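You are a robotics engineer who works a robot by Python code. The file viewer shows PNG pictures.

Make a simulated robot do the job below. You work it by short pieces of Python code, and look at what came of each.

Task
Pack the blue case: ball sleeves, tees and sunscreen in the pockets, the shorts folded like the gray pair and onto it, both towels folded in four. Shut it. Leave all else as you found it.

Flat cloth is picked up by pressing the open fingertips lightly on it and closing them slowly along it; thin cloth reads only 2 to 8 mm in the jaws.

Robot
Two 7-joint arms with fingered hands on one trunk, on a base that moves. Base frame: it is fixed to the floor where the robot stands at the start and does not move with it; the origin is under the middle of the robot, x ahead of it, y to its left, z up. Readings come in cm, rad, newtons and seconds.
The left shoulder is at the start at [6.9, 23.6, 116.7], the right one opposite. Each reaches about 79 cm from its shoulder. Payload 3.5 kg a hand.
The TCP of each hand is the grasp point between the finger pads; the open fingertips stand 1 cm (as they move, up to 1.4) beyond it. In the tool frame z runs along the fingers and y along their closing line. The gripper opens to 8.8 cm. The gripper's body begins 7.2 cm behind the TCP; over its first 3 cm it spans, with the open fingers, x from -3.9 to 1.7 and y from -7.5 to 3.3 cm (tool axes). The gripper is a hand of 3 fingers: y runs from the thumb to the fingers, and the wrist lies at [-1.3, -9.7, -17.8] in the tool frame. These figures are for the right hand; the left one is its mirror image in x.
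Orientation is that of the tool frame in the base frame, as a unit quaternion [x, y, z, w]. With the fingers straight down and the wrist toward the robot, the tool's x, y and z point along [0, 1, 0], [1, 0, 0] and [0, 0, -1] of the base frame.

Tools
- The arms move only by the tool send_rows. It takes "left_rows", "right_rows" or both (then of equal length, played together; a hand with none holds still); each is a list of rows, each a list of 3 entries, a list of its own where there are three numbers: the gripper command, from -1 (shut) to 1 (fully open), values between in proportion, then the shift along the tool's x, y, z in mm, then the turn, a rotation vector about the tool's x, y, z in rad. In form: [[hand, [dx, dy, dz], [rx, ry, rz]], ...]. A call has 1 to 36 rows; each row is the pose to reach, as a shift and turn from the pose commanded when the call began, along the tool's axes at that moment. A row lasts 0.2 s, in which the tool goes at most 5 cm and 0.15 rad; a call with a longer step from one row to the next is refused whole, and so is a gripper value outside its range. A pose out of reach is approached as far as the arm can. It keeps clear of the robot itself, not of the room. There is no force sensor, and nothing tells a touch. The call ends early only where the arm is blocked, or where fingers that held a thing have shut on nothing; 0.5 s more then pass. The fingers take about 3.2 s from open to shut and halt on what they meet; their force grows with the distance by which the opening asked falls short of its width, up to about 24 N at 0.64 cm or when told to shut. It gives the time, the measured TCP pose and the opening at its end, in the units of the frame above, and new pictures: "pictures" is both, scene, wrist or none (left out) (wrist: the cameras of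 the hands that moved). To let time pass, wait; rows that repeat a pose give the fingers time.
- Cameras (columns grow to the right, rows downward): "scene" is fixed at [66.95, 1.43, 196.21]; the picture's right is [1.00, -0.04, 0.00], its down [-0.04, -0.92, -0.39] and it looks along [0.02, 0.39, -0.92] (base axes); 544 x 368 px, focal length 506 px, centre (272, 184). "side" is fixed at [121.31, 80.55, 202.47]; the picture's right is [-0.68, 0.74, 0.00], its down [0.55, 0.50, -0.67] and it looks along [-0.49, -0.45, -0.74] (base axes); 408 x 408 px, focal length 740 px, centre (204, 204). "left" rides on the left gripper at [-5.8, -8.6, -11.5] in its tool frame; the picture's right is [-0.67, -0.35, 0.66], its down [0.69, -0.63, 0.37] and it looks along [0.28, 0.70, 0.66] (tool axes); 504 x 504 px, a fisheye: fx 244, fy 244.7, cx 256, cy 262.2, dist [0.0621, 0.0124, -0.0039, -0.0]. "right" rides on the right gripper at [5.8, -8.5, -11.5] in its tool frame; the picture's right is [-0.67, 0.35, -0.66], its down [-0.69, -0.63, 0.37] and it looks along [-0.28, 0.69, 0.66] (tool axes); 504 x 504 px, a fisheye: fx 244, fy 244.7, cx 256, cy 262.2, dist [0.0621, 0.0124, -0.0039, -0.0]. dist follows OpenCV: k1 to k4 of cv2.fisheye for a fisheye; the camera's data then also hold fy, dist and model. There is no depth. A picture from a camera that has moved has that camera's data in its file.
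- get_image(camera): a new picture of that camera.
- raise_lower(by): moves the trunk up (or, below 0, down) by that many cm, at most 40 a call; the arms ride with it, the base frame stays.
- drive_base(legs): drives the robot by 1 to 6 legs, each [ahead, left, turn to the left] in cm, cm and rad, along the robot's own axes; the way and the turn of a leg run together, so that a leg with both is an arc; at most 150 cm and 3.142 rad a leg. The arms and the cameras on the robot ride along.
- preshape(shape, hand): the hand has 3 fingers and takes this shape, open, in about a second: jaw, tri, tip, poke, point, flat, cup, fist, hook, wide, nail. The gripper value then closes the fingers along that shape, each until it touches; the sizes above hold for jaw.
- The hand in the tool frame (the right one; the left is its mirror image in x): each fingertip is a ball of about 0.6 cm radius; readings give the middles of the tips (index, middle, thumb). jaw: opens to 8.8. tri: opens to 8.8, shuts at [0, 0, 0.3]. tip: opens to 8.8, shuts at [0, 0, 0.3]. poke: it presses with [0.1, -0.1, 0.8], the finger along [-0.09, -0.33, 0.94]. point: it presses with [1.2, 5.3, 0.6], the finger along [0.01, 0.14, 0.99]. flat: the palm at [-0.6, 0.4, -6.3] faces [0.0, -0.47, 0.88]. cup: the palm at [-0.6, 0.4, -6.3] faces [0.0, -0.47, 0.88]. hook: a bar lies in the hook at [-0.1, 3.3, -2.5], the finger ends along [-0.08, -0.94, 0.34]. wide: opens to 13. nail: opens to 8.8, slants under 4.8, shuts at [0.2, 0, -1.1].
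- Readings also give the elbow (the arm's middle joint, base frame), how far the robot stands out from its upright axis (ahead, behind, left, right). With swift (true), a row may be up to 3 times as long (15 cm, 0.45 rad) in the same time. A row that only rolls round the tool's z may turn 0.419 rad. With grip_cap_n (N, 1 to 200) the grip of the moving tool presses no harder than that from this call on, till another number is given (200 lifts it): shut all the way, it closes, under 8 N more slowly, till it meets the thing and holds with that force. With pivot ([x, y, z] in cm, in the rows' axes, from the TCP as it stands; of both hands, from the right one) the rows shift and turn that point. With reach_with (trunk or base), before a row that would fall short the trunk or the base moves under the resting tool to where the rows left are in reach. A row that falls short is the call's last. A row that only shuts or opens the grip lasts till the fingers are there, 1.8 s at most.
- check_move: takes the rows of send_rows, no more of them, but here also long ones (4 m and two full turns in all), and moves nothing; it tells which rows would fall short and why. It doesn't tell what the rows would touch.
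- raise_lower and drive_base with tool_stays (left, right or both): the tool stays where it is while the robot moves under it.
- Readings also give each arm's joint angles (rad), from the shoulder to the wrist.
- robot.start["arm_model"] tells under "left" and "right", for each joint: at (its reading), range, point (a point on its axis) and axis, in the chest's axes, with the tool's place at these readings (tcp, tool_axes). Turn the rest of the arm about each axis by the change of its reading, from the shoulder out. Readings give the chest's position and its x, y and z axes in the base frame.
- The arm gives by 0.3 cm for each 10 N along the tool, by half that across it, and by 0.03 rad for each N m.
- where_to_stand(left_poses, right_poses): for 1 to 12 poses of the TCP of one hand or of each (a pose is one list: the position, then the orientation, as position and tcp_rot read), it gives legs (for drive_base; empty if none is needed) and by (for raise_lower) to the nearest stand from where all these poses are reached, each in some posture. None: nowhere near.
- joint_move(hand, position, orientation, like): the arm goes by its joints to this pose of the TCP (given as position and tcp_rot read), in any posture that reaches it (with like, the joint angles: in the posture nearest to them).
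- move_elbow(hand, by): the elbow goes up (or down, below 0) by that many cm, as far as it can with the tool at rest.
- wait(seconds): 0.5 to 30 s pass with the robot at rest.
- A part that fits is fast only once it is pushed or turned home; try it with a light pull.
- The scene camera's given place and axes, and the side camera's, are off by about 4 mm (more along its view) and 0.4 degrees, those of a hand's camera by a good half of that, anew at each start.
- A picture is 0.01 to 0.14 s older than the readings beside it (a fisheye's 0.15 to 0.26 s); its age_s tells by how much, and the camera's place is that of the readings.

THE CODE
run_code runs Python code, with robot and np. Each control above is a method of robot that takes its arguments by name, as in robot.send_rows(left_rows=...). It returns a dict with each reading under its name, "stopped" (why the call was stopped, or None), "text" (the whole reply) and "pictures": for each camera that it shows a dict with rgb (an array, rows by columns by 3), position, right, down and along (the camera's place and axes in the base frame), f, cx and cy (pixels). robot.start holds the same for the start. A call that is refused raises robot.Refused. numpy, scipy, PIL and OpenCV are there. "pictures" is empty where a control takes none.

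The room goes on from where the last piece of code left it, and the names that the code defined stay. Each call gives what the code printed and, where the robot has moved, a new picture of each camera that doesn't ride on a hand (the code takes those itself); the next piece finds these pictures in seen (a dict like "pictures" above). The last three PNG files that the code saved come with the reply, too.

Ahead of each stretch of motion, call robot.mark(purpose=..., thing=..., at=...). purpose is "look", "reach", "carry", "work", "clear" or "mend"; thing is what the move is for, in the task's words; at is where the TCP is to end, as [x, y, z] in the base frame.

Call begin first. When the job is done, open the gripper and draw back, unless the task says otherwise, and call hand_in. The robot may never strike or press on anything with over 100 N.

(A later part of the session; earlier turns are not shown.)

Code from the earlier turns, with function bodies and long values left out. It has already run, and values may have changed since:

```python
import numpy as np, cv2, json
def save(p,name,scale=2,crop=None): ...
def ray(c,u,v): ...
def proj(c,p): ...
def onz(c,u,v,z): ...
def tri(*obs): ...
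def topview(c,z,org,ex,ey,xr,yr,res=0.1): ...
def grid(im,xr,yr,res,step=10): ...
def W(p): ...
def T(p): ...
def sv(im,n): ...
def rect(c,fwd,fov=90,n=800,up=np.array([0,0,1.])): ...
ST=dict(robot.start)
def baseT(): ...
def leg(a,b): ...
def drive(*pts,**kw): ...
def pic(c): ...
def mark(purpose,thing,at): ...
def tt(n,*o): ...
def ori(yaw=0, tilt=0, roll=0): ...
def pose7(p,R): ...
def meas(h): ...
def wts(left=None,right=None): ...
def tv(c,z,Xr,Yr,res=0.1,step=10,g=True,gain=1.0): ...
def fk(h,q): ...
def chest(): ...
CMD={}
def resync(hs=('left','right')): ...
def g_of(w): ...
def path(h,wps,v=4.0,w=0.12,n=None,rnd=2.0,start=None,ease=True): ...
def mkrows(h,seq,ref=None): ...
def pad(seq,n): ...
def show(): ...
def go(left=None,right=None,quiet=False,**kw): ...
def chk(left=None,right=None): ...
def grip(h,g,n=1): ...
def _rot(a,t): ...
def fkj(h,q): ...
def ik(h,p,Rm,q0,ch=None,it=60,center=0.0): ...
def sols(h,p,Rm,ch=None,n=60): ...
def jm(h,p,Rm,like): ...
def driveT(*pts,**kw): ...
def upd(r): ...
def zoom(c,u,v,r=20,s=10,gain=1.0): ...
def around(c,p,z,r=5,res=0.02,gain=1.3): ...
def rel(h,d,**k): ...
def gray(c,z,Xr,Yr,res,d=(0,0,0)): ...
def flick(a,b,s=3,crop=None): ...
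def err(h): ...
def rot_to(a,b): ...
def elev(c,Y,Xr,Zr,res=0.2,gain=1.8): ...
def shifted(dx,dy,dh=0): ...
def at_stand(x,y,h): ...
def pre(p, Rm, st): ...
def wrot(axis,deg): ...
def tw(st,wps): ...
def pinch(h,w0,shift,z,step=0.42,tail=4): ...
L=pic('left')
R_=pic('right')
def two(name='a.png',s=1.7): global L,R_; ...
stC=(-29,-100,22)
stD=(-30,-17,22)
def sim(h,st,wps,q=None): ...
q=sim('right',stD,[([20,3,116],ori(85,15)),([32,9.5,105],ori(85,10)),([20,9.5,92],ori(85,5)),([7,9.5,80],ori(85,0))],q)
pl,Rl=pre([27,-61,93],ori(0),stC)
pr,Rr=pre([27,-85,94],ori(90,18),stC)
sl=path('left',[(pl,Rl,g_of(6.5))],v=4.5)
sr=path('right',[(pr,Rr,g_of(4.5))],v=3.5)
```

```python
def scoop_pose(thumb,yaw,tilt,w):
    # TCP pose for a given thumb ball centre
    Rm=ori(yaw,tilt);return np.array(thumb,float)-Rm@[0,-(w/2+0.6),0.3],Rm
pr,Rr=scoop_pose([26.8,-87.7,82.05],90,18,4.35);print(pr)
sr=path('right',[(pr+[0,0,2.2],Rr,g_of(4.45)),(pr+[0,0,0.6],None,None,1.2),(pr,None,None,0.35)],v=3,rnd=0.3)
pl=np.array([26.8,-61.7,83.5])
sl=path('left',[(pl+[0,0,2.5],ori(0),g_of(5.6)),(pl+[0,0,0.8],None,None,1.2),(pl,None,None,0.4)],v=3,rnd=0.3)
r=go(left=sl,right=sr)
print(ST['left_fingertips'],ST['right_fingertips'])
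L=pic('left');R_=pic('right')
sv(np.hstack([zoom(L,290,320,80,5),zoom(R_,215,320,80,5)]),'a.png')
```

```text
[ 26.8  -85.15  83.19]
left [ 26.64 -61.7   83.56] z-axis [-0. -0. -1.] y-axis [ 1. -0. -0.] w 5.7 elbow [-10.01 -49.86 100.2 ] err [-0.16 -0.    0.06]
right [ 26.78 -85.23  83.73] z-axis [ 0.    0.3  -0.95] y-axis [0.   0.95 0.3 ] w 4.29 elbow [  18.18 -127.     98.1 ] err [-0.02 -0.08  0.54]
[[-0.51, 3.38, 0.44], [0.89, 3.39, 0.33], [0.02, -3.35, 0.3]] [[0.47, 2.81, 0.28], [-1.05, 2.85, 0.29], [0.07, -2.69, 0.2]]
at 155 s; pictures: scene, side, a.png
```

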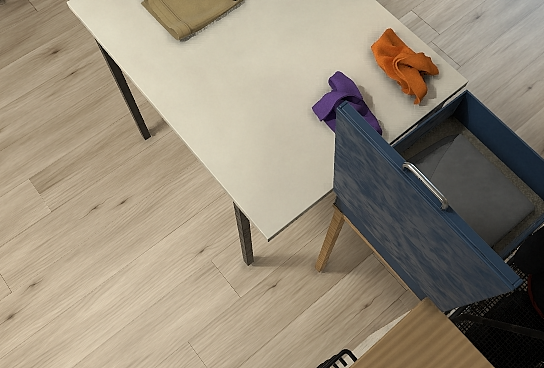

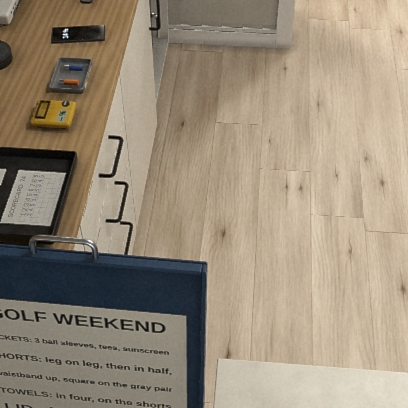

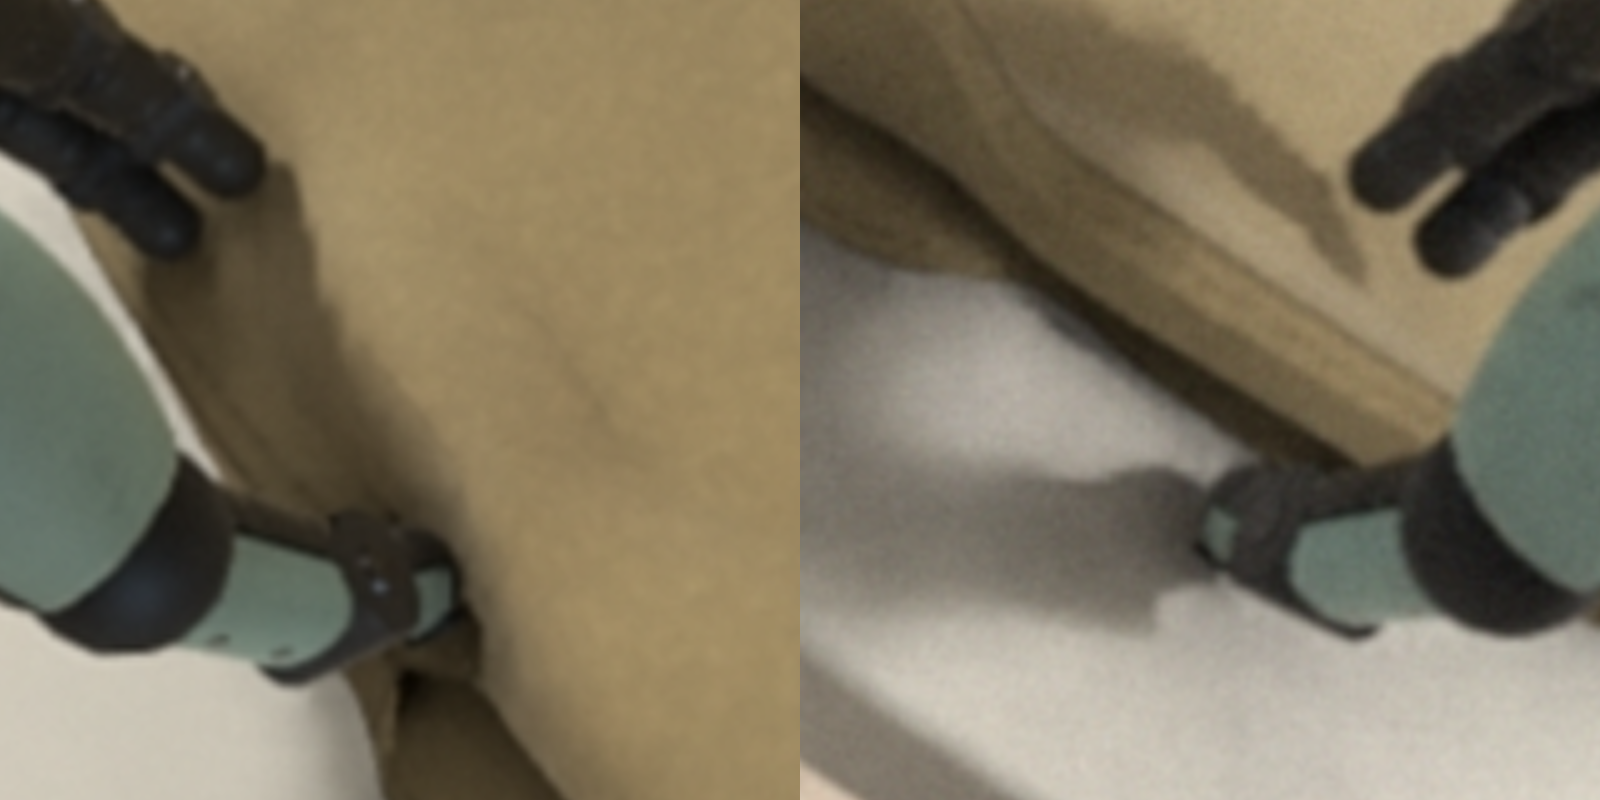

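```python
pr,Rr=scoop_pose([26.8,-87.7,82.25],90,7,4.35);print(pr)
r=go(left=path('left',[([26.8,-61.7,83.05],)],n=3),right=path('right',[(pr,Rr)],n=3))
L=pic('left');R_=pic('right')
sv(np.hstack([zoom(L,290,320,80,5),zoom(R_,215,320,80,5)]),'a.png')
```

```text
[ 26.8  -84.98  82.89]
left [ 26.71 -61.69  83.34] z-axis [-0. -0. -1.] y-axis [ 1. -0. -0.] w 5.41 elbow [ -9.93 -49.92 100.  ] err [-0.09  0.01  0.29]
right [ 26.73 -84.85  83.31] z-axis [ 0.    0.12 -0.99] y-axis [-0.01  0.99  0.12] w 4.33 elbow [  19.44 -124.19  100.4 ] err [-0.07  0.13  0.42]
at 156 s; pictures: scene, side, a.png
```

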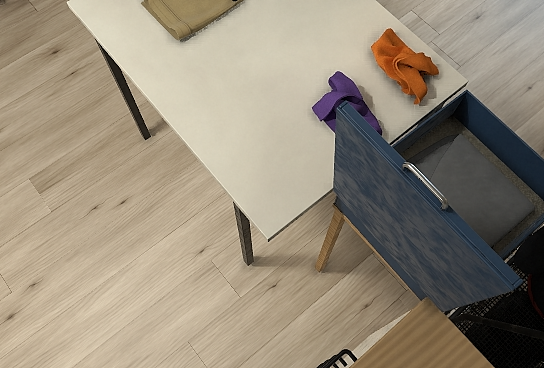

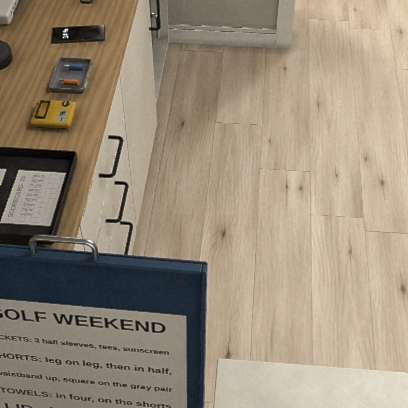

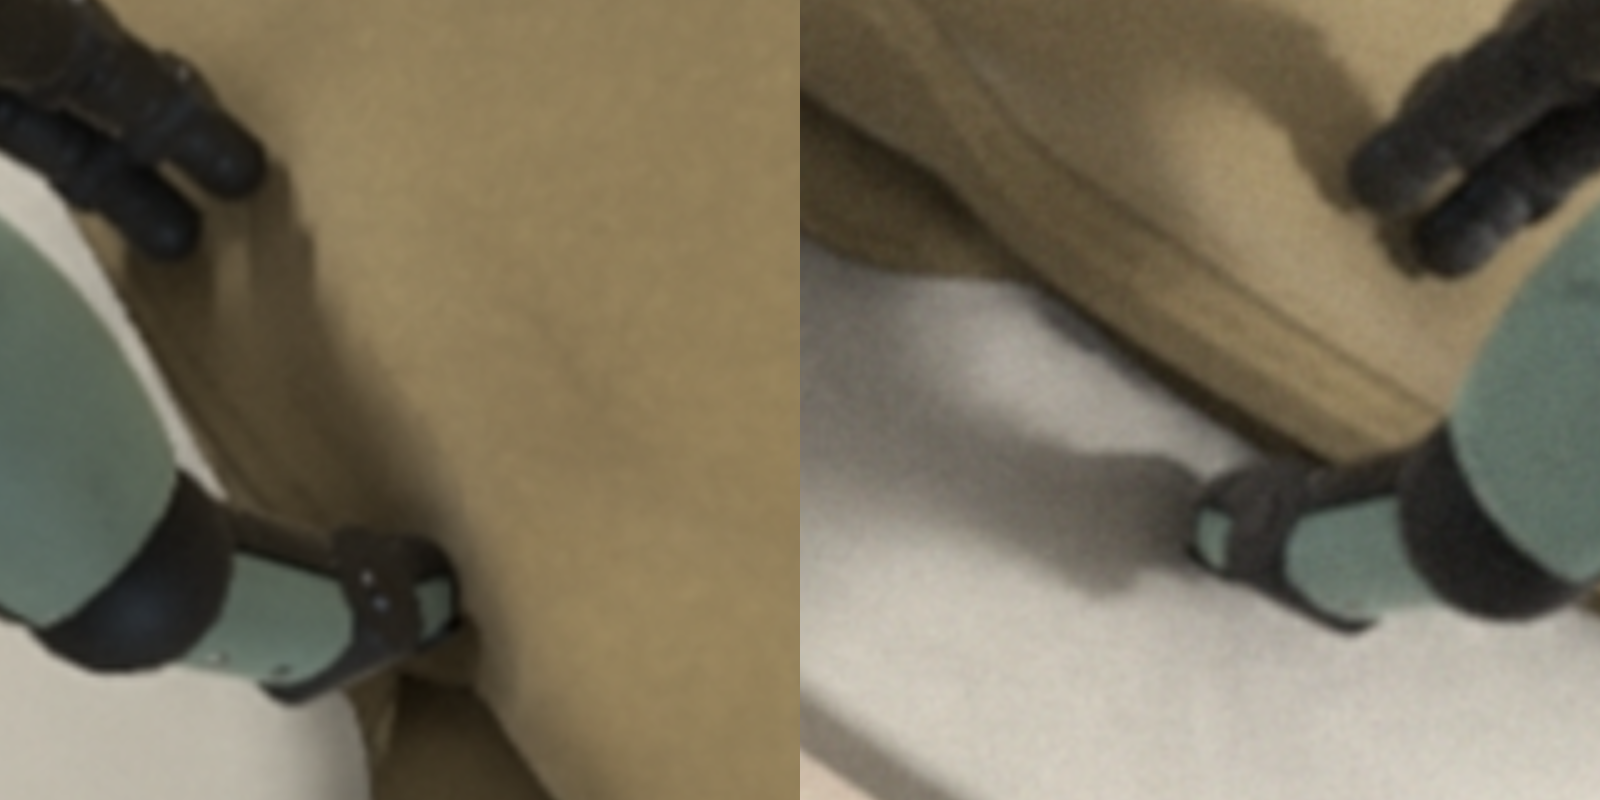

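```python
mark('work','shorts',[26.8,-83,83.2])
sr=pinch('right',4.4,[0,1.9,0],82.9);sl=pinch('left',5.5,[0,0,0],83.05)
r=go(left=sl,right=sr)
print(ST['left_fingertips'],ST['right_fingertips'])
L=pic('left');R_=pic('right')
sv(np.hstack([zoom(L,290,320,80,5),zoom(R_,215,320,80,5)]),'a.png')
```

```text
left [ 26.72 -61.7   83.36] z-axis [ 0. -0. -1.] y-axis [ 1. -0.  0.] w 0.9 elbow [-10.01 -49.86 100.  ] err [-0.08 -0.    0.31]
right [ 26.71 -83.04  83.14] z-axis [ 0.    0.13 -0.99] y-axis [-0.01  0.99  0.13] w 0.48 elbow [  19.65 -122.59  100.1 ] err [-0.09  0.05  0.24]
[[-0.78, 0.94, 0.34], [0.81, 1.1, 0.36], [-0.09, -0.51, -0.01]] [[0.55, 0.7, 0.35], [-0.8, 0.63, 0.28], [-0.1, -0.44, 0.17]]
at 160 s; pictures: scene, side, a.png
```

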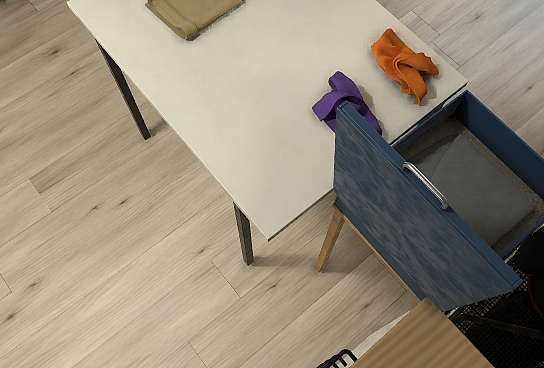

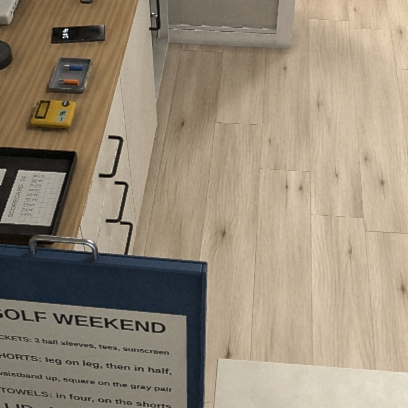

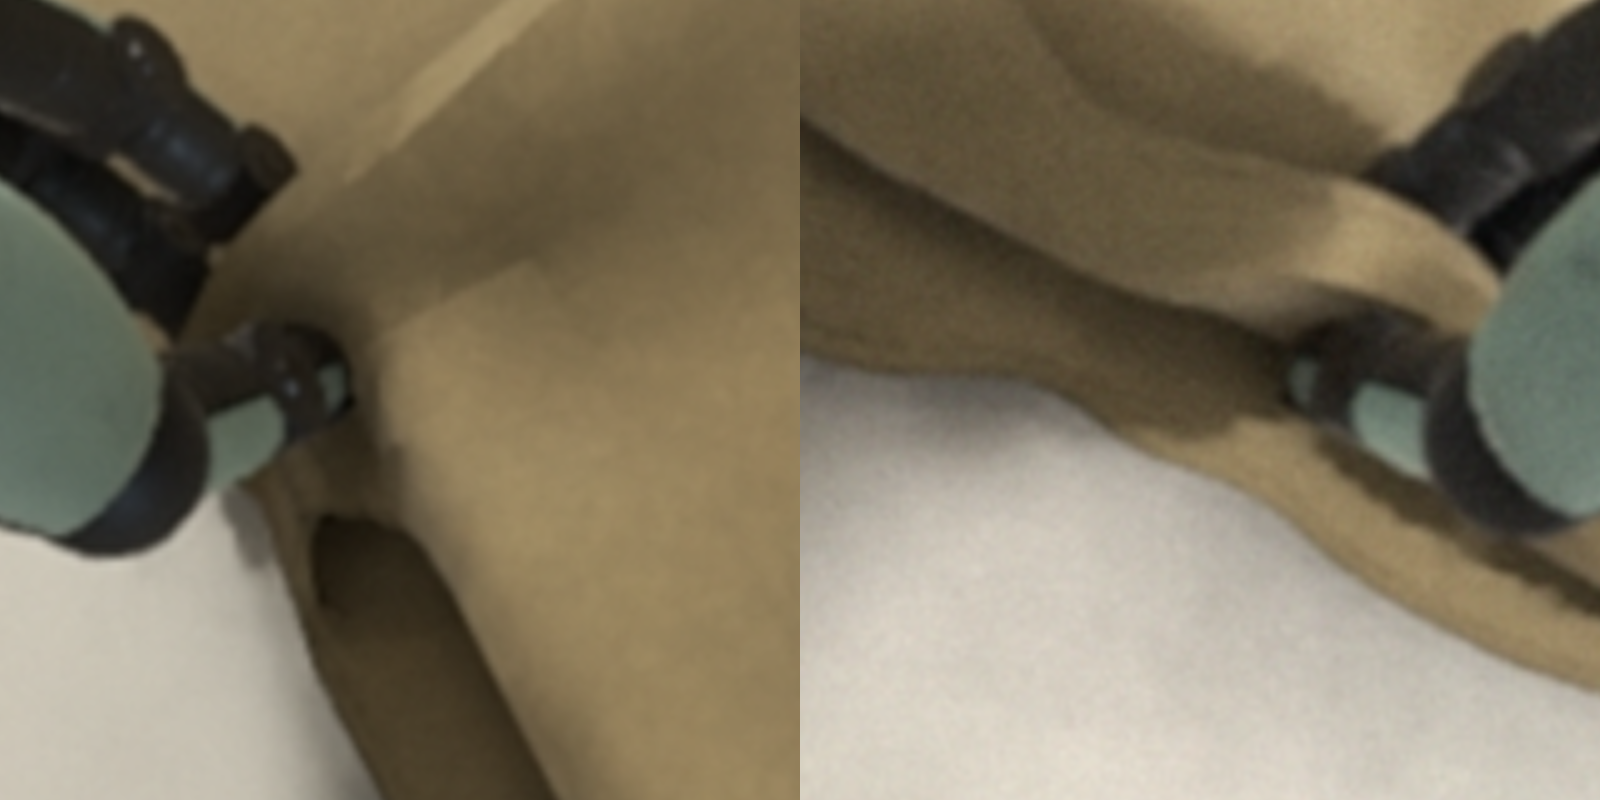

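```python
mark('mend','shorts',[26.8,-84.3,83.2])
p,Rm=CMD['right']
s=[(g_of(2.0),p+[0,-0.6,0.5],Rm),(g_of(3.0),p+[0,-1.2,0.7],Rm),(g_of(3.5),p+[0,-1.8,1.0],Rm),(g_of(4.0),p+[0,-2.2,2.0],Rm)]
s+=path('right',[([26.8,-85,87],ori(70,4),g_of(5)),([26.8,-84.4,86.5],ori(10,0),g_of(7.0))],start=(s[-1][1],s[-1][2],s[-1][0]),w=0.14,v=2)
chk(right=s);r=go(right=s)
L=pic('left');R_=pic('right')
sv(np.hstack([zoom(R_,215,300,110,4),tv(R_,82.5,(16,38),(-93,-71),0.025,1)]),'a.png')
```

```text
every row is in reach
right fingertips at the last pose, as now bent (base frame): [[49.9, 126.8, 86.2], [49.0, 127.7, 86.3], [50.3, 128.0, 86.4]]
left [ 26.77 -61.64  83.42] z-axis [ 0. -0. -1.] y-axis [ 1. -0.  0.] w 0.55 elbow [-10.01 -49.86 100.1 ] err [-0.03  0.06  0.37]
right [ 26.77 -84.33  86.53] z-axis [ 0.  0. -1.] y-axis [0.98 0.18 0.  ] w 7.15 elbow [  20.43 -115.78  108.  ] err [-0.03  0.07  0.03]
at 164 s; pictures: scene, side, a.png
```

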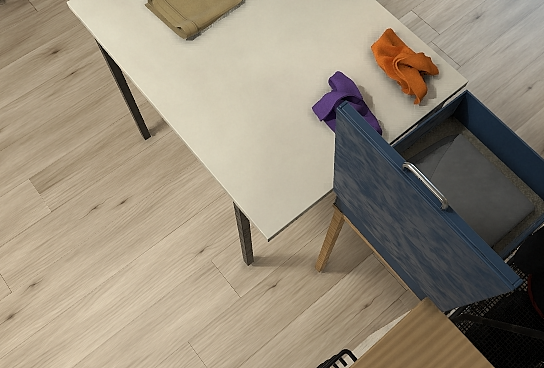

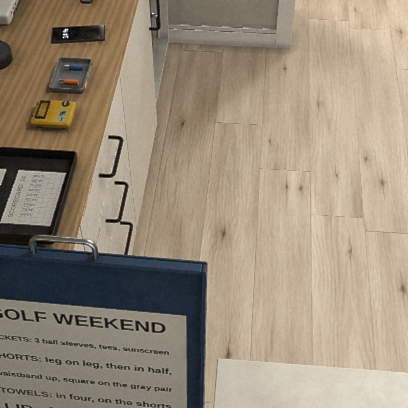

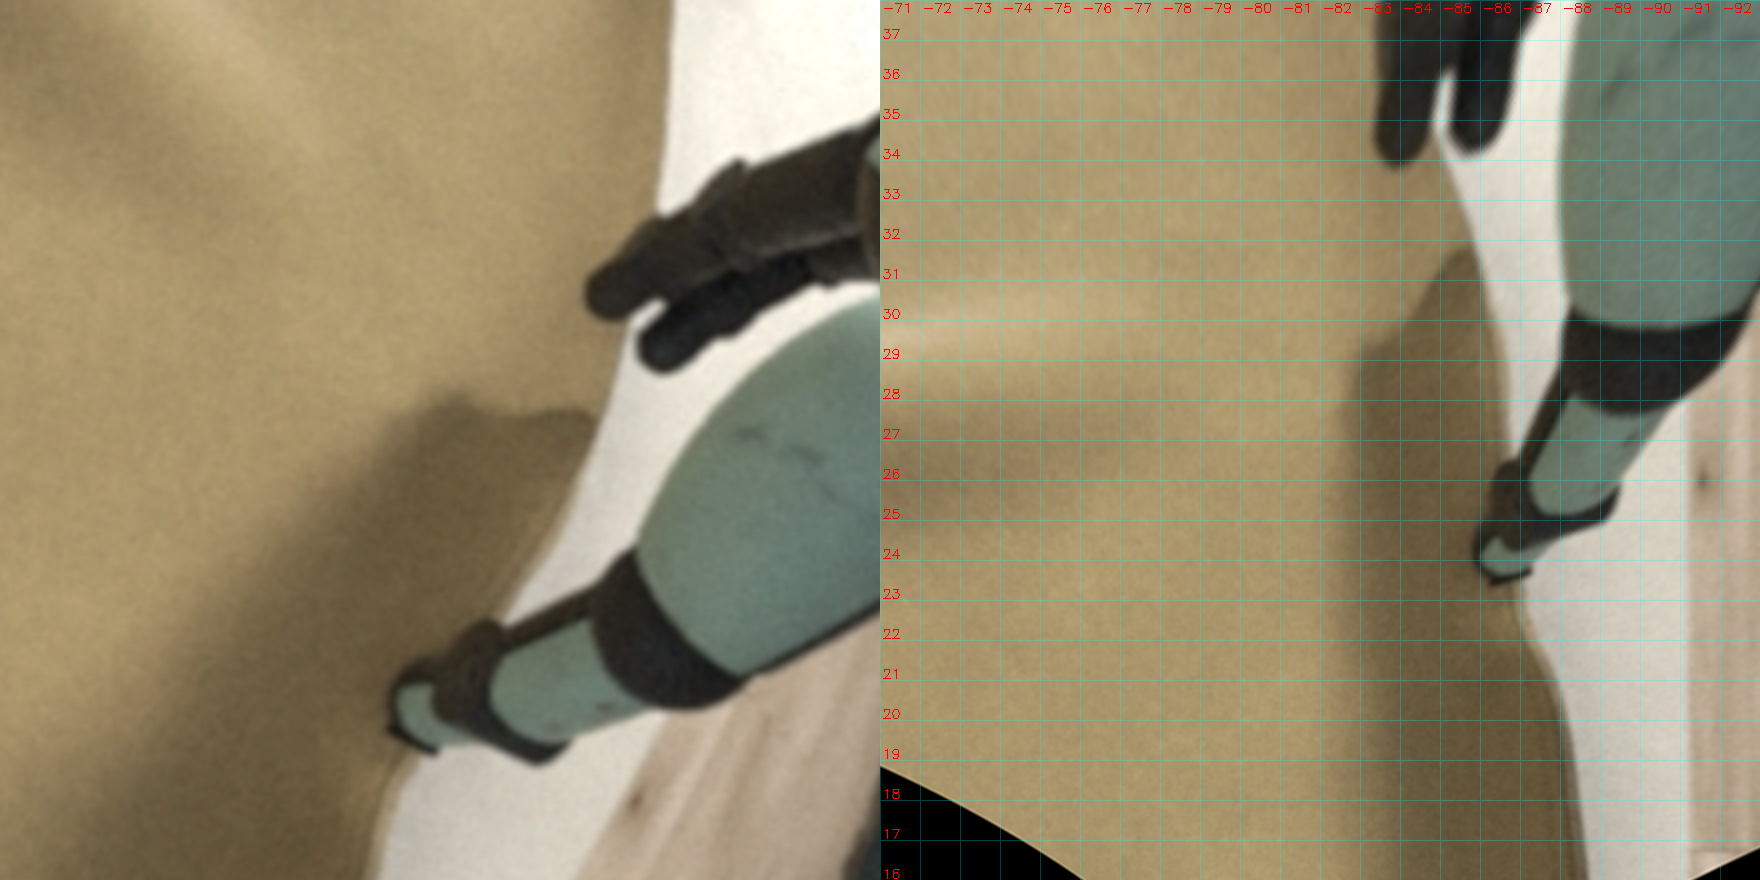

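```python
p=np.array([26.8,-83.9,82.85])
r=go(right=path('right',[(p+[0,0,1.0],),(p,None,None,0.5)],v=1.5,rnd=0.3),quiet=True);print(err('right'))
r=go(right=pinch('right',7.0,[0,0,0],82.85))
print(ST['left_fingertips'],ST['right_fingertips'])
L=pic('left');R_=pic('right')
sv(np.hstack([zoom(R_,215,300,110,4),tv(R_,82.5,(16,38),(-93,-71),0.025,1)]),'a.png')
save(L,'b.png',2)
```

```text
[-0.07  0.08  0.4 ]
left [ 26.74 -61.64  83.42] z-axis [ 0. -0. -1.] y-axis [ 1. -0.  0.] w 0.53 elbow [-10.01 -49.86 100.1 ] err [-0.06  0.06  0.37]
right [ 26.75 -83.76  83.22] z-axis [ 0.01  0.   -1.  ] y-axis [0.98 0.18 0.01] w 1.36 elbow [  20.47 -115.06  105.8 ] err [-0.05  0.14  0.37]
[[-0.54, 0.79, 0.29], [0.91, 1.03, 0.34], [0.14, -0.48, 0.06]] [[0.31, 1.38, 0.24], [-0.86, 1.16, 0.23], [0.06, -0.42, -0.08]]
at 172 s; pictures: scene, side, a.png, b.png
```

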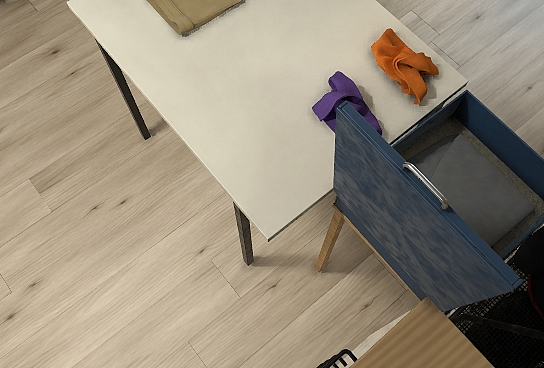

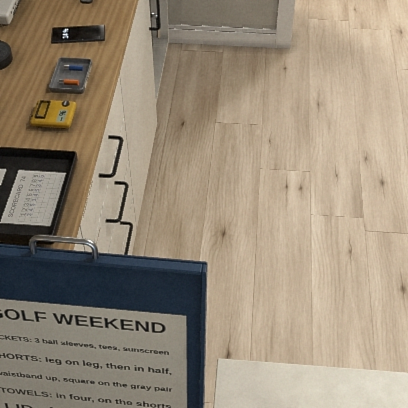

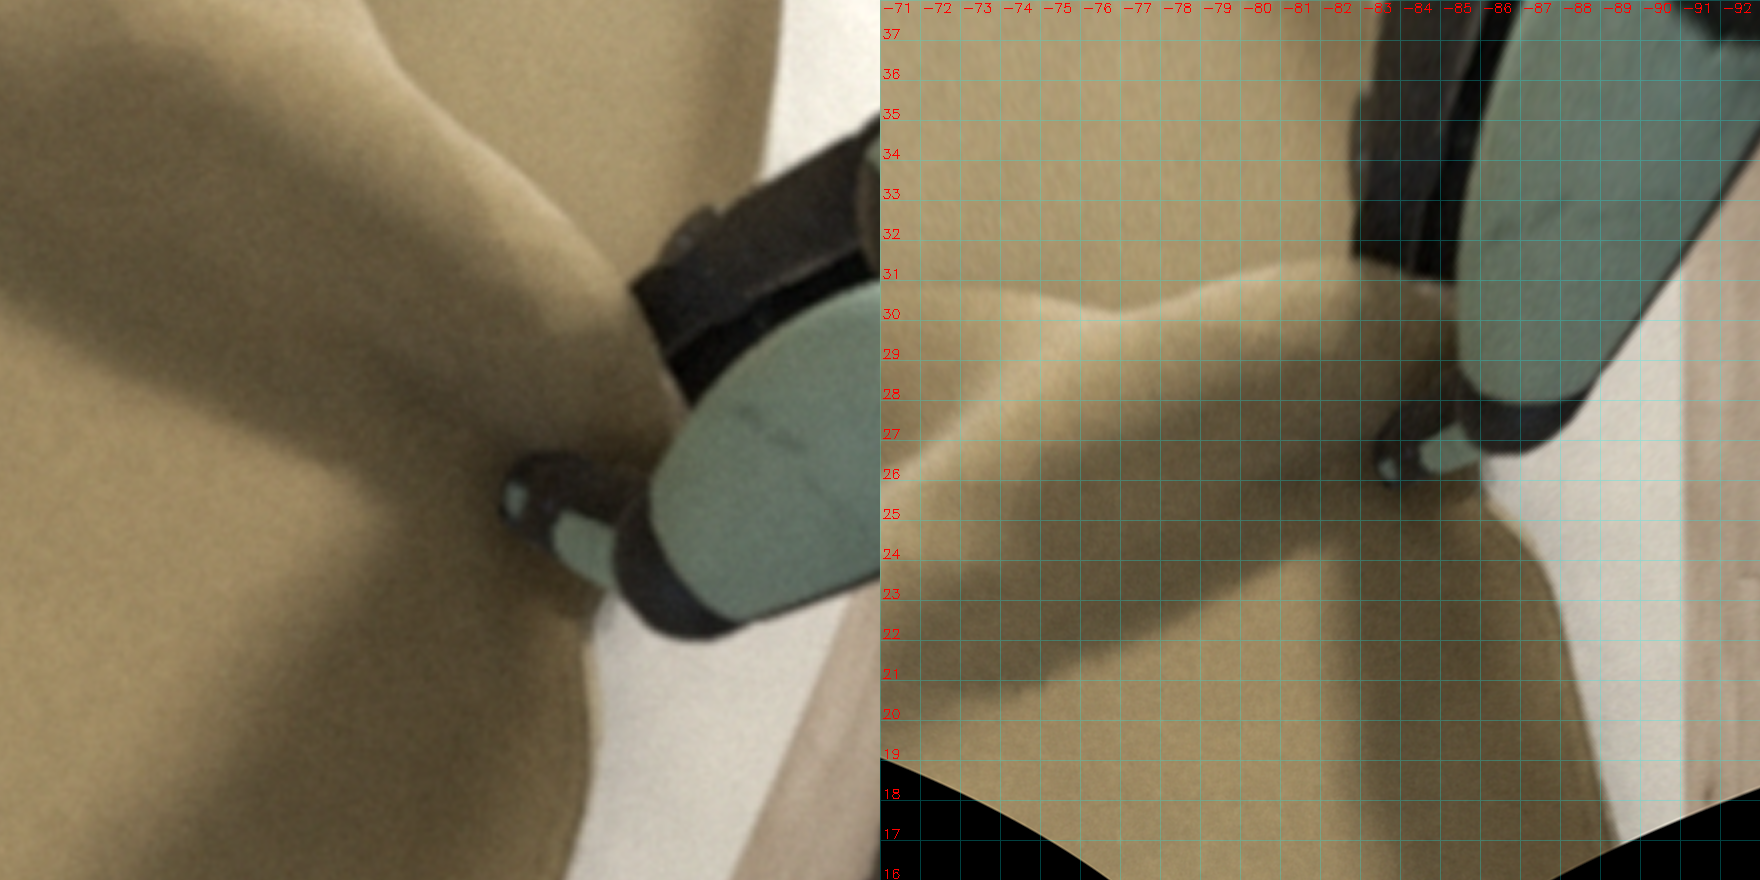

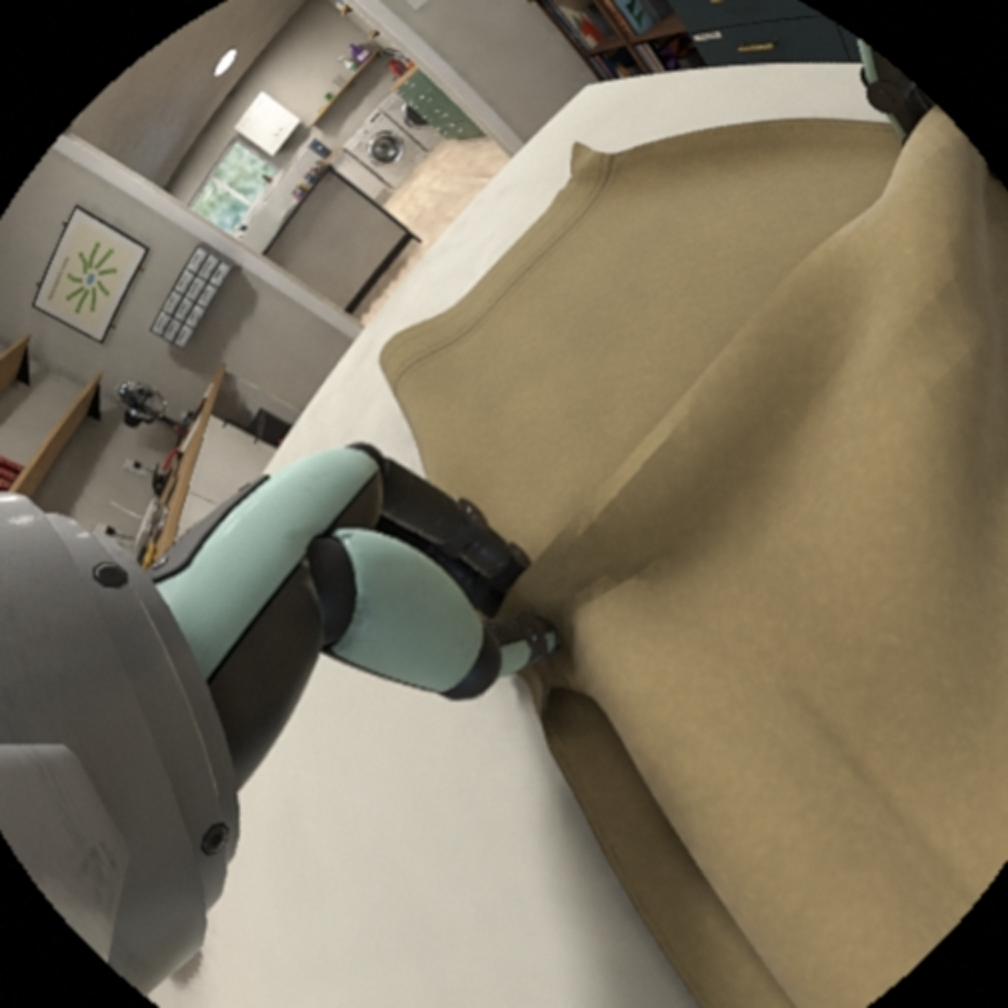

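```python
mark('carry','shorts',[20,-66,114])
sl=path('left',[([26.6,-61.6,86],None,None,1.5),([25.5,-61.5,94],)],v=2.5)
sr=path('right',[([26.6,-83.8,86],None,None,1.5),([25.5,-83.7,94],)],v=2.5)
r=go(left=sl,right=sr);two()
print(ST['left_fingertips'],ST['right_fingertips'])
```

```text
left [ 25.4  -61.41  94.  ] z-axis [-0. -0. -1.] y-axis [ 1. -0. -0.] w 0.44 elbow [-10.41 -49.06 105.7 ] err [-0.1   0.09  0.  ]
right [ 25.44 -83.59  94.03] z-axis [ 0.  0. -1.] y-axis [0.98 0.18 0.  ] w 0.84 elbow [  19.71 -115.23  112.9 ] err [-0.06  0.11  0.03]
[[-0.54, 0.79, 0.29], [0.91, 1.03, 0.34], [-0.02, -0.49, 0.15]] [[0.48, 1.09, 0.3], [-0.91, 0.87, 0.22], [0.4, -0.54, 0.15]]
at 174 s; pictures: scene, side, a.png
```

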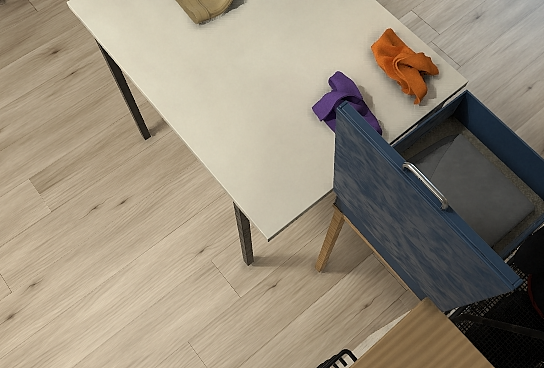

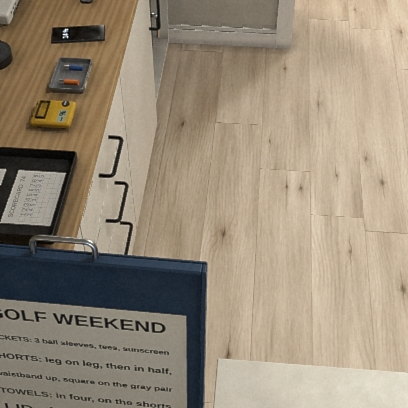

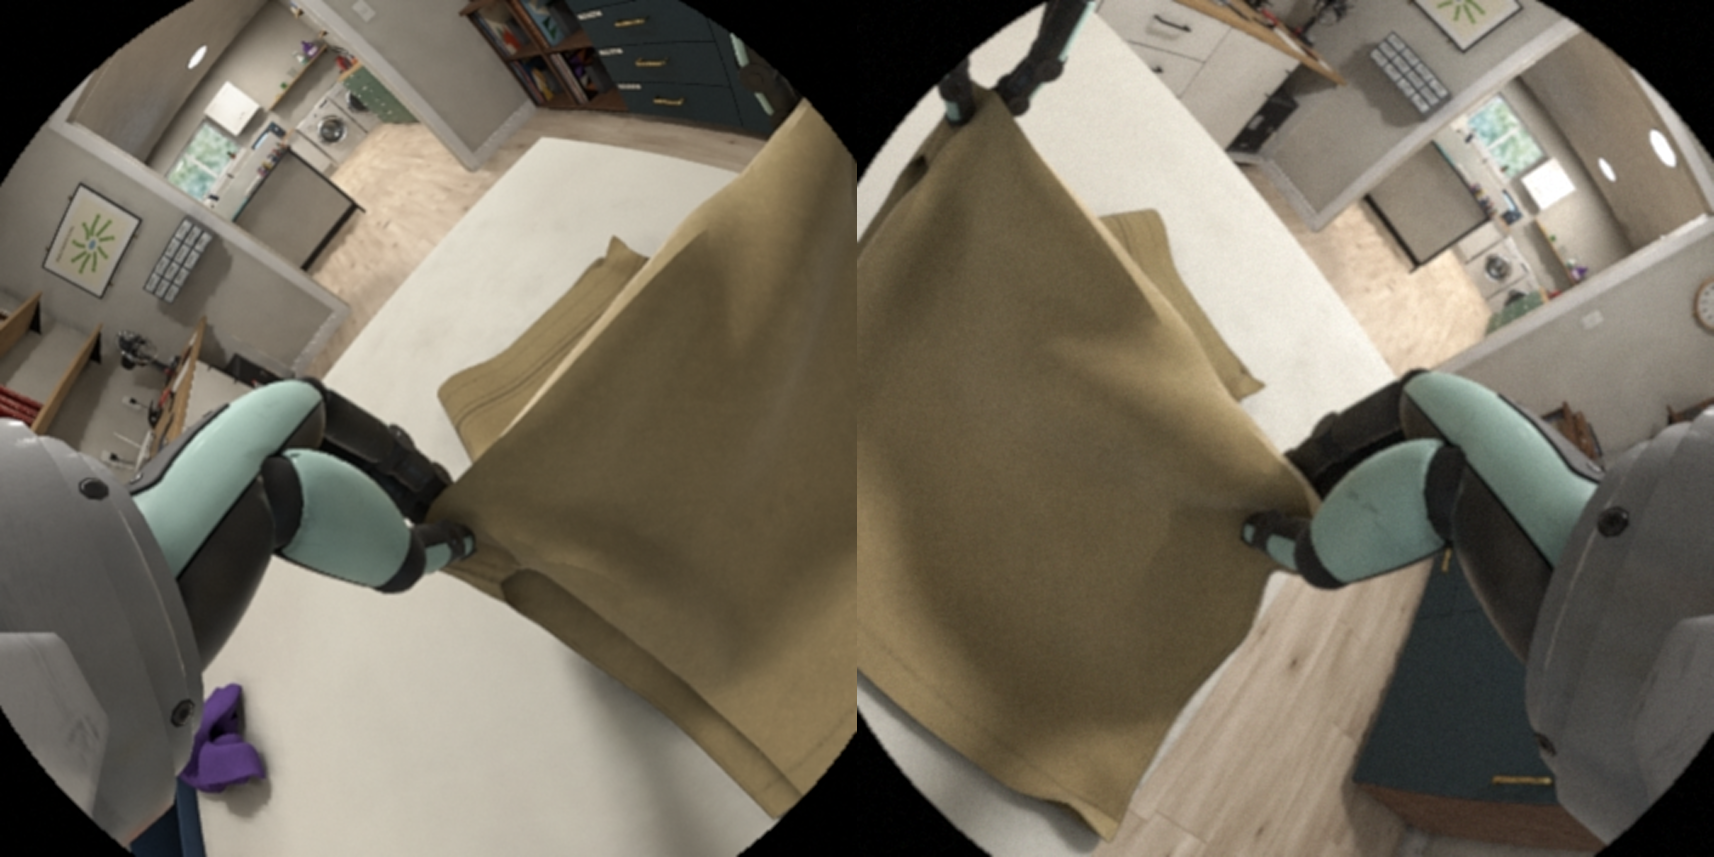

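```python
show()
s=pic('scene'); d=pic('side')
save(s,'s.png',2); save(d,'d.png',2)
```

```text
left [ 25.4  -61.41  94.  ] z-axis [-0. -0. -1.] y-axis [ 1. -0. -0.] w 0.44 elbow [-10.41 -49.06 105.7 ] err [-0.1   0.09  0.  ]
right [ 25.44 -83.59  94.03] z-axis [ 0.  0. -1.] y-axis [0.98 0.18 0.  ] w 0.84 elbow [  19.71 -115.23  112.9 ] err [-0.06  0.11  0.03]
at 174 s; pictures: s.png, d.png
```

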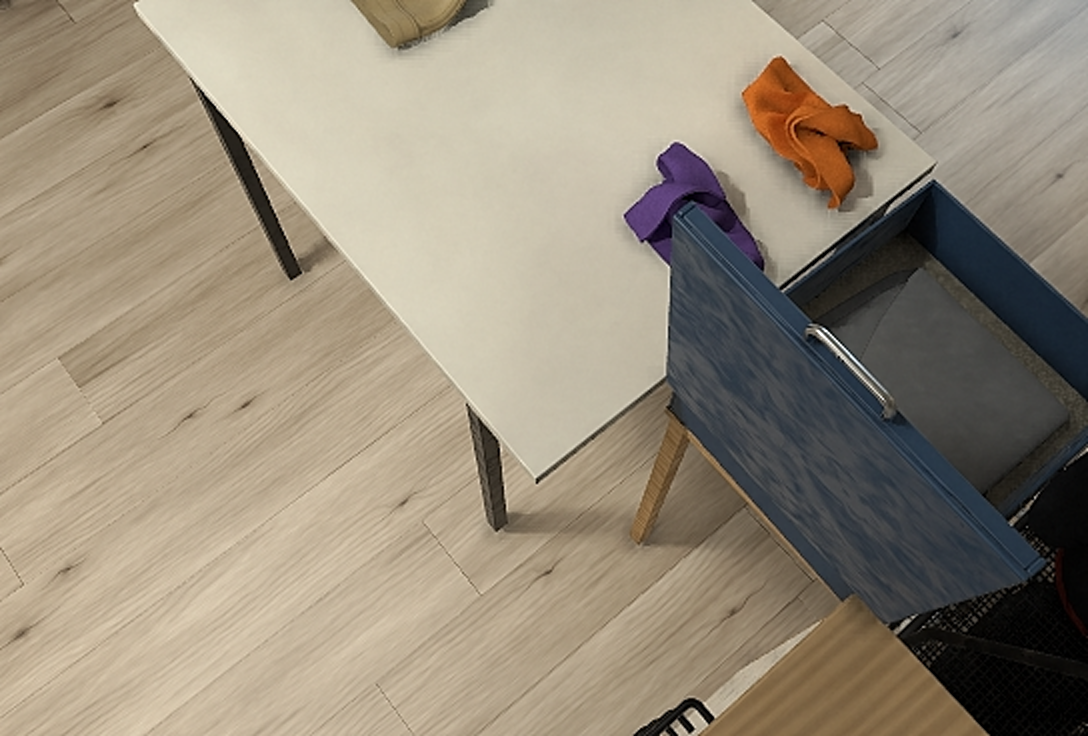

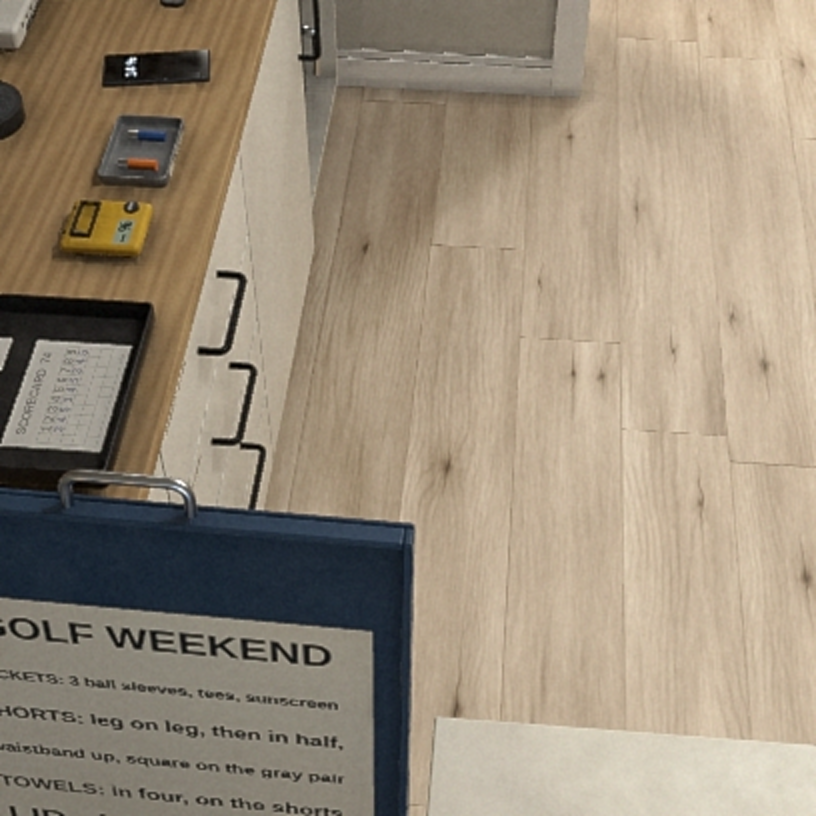

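```python
print(baseT())
stD=(-30,-17,22)
b=baseT()
st0=(b[0],b[1],np.degrees(b[2]))
print('lift')
qL=sim('left',st0,[((24,-60,104),ori(0,3)),((20,-57,115),ori(0,10))])
qR=sim('right',st0,[((24,-82.2,104),ori(10,3)),((20,-79.2,115),ori(10,10))])
print('case')
wl=[((22,33.2,114),ori(0,10)),((33,33.2,106),ori(0,10)),((33,33.2,99),ori(0,8)),((20,33.2,88),ori(0,0)),((8,33.2,79.5),ori(0,-12))]
wr=[((22,11,114),ori(10,10)),((33,11,106),ori(10,10)),((33,11,99),ori(10,8)),((20,11,88),ori(10,0)),((8,11,79.5),ori(10,-12))]
sim('left',stD,wl,qL);sim('right',stD,wr,qR)
two()
```

```text
[ -29.04 -100.02    0.38]
lift
l [ 24 -60 104] [ 1.72  1.11 -0.89  1.56  1.84 -1.59  0.94] 0.0 elbow [-11.16 -48.73 110.19]
l [ 20 -57 115] [ 1.84  1.24 -0.79  1.54  2.   -1.69  0.9 ] 0.0 elbow [-14.76 -47.81 114.31]
r [ 24.  -82.2 104. ] [ 2.19  0.81 -1.36  1.74  1.97 -1.98  2.25] 0.0 elbow [  17.59 -113.7   119.32]
r [ 20.  -79.2 115. ] [ 2.48  0.71 -1.39  1.57  2.14 -2.09  2.26] 0.0 elbow [  12.57 -110.58  126.14]
case
l [ 22.   33.2 114. ] [ 1.8   1.17 -0.74  1.24  1.96 -1.65  0.61] 0.0 elbow [-13.97  34.67 113.08]
l [ 33.   33.2 106. ] [ 1.81  0.81 -0.74  0.73  1.71 -1.42  0.28] 0.0 elbow [ -5.35  28.45 110.55]
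l [33.  33.2 99. ] [ 1.67  0.82 -0.75  0.84  1.66 -1.33  0.3 ] 0.0 elbow [ -6.05  29.73 106.61]
l [20.  33.2 88. ] [ 1.25  1.18 -0.75  1.53  1.66 -1.3   0.58] 0.0 elbow [-17.96  37.2  101.49]
l [ 8.  33.2 79.5] [ 0.97  1.4  -0.77  1.83  1.69 -1.25  0.64] 0.0 elbow [-26.02  38.96 101.65]
r [ 22  11 114] [ 2.41  0.46 -1.36  1.19  1.98 -2.03  2.08] 0.0 elbow [ 10.71 -20.37 123.16]
r [ 33  11 106] [ 2.16  0.43 -1.32  0.99  1.63 -1.77  1.78] 0.0 elbow [ 14.3  -19.86 116.2 ]
r [33 11 99] [ 2.05  0.44 -1.36  1.08  1.56 -1.7   1.85] 0.0 elbow [ 15.66 -20.41 112.9 ]
r [20 11 88] [ 1.97  0.4  -1.47  1.48  1.66 -1.83  2.33] 0.0 elbow [ 15.97 -19.87 109.87]
r [ 8.  11.  79.5] [ 1.91  0.24 -1.54  1.57  1.75 -1.78  2.56] 0.0 elbow [ 14.1  -16.5  106.27]
at 174 s; pictures: a.png
```

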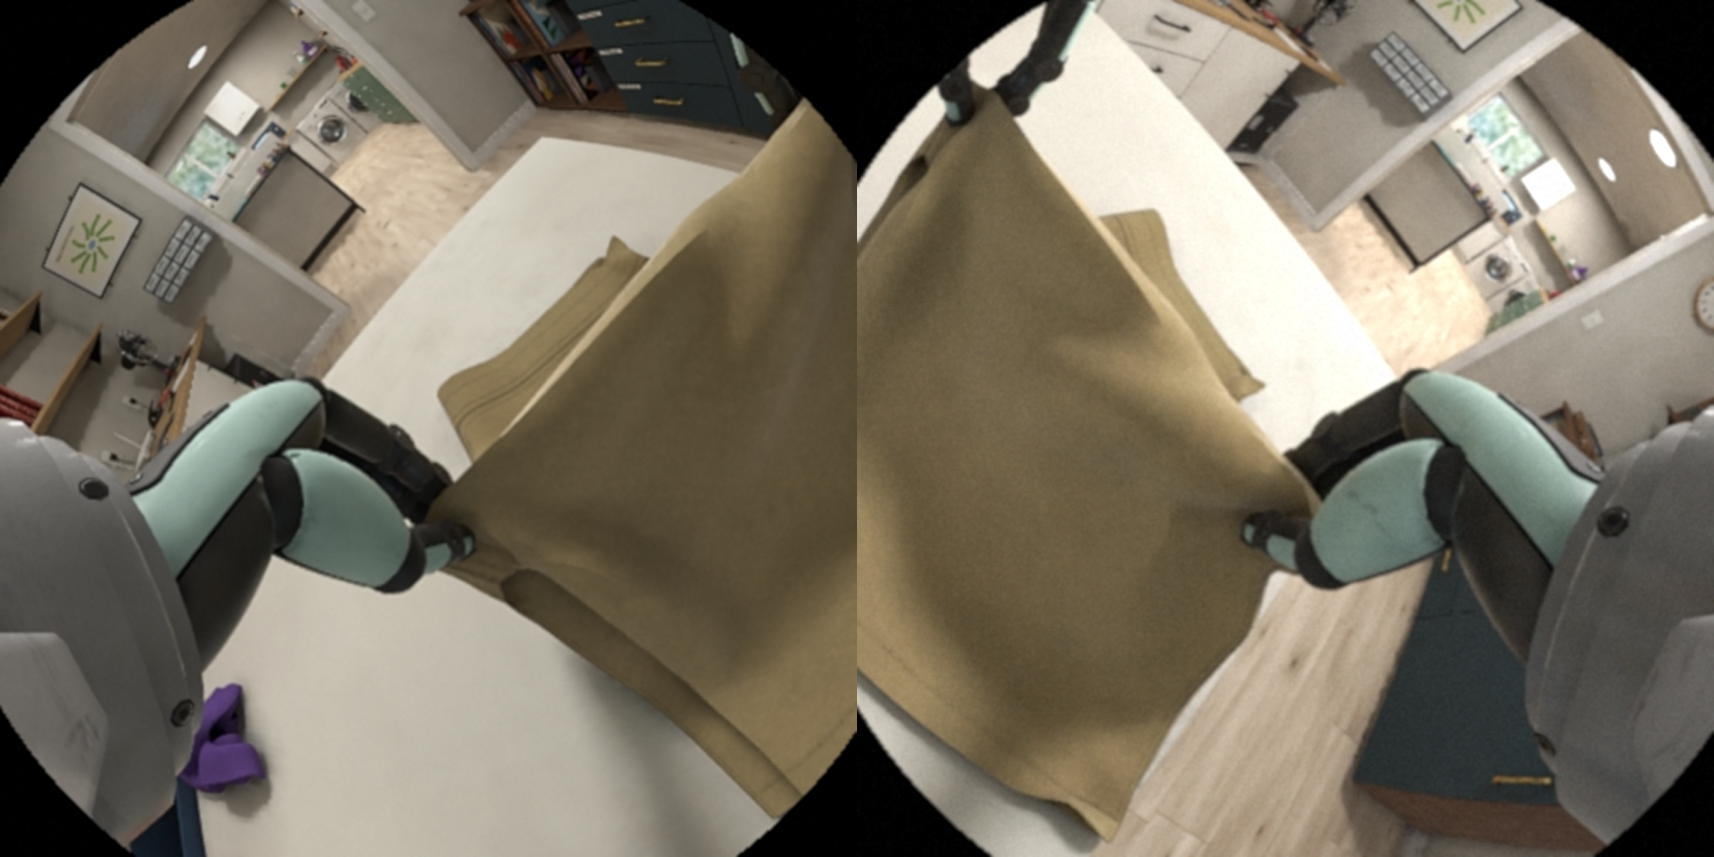

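```python
mark('carry','shorts',(22,33.2,115))
pl,Rl=pre((22,33.2,115),ori(0,8),stD); pr,Rr=pre((22,11,115),ori(10,8),stD)
print(pl,pr)
a=path('left',[((25,-61.3,106),ori(0,3)),(pl,Rl)],v=2.6,rnd=3)
b_=path('right',[((25,-83.5,106),ori(10,3)),(pr,Rr)],v=2.6,rnd=3,n=len(a))
chk(left=a,right=b_)
go(left=a,right=b_)
two()
```

```text
[ 23.14 -50.01 115.  ] [ 23.06 -72.21 115.  ]
every row is in reach
left fingertips at the last pose, as now bent (base frame): [[72.8, 102.4, 114.8], [73.5, 101.1, 114.9], [74.2, 102.7, 114.8]]
right fingertips at the last pose, as now bent (base frame): [[60.0, 119.0, 114.9], [59.2, 120.2, 114.9], [61.1, 120.4, 114.8]]
left [ 23.07 -49.85 114.93] z-axis [ 0.14 -0.   -0.99] y-axis [ 0.99 -0.    0.14] w 0.33 elbow [-12.47 -49.13 114.4 ] err [-0.07  0.16 -0.07]
right [ 22.96 -72.12 115.05] z-axis [ 0.14  0.02 -0.99] y-axis [0.98 0.17 0.14] w 0.81 elbow [  11.16 -103.34  123.3 ] err [-0.1   0.1   0.05]
at 178 s; pictures: scene, side, a.png
```

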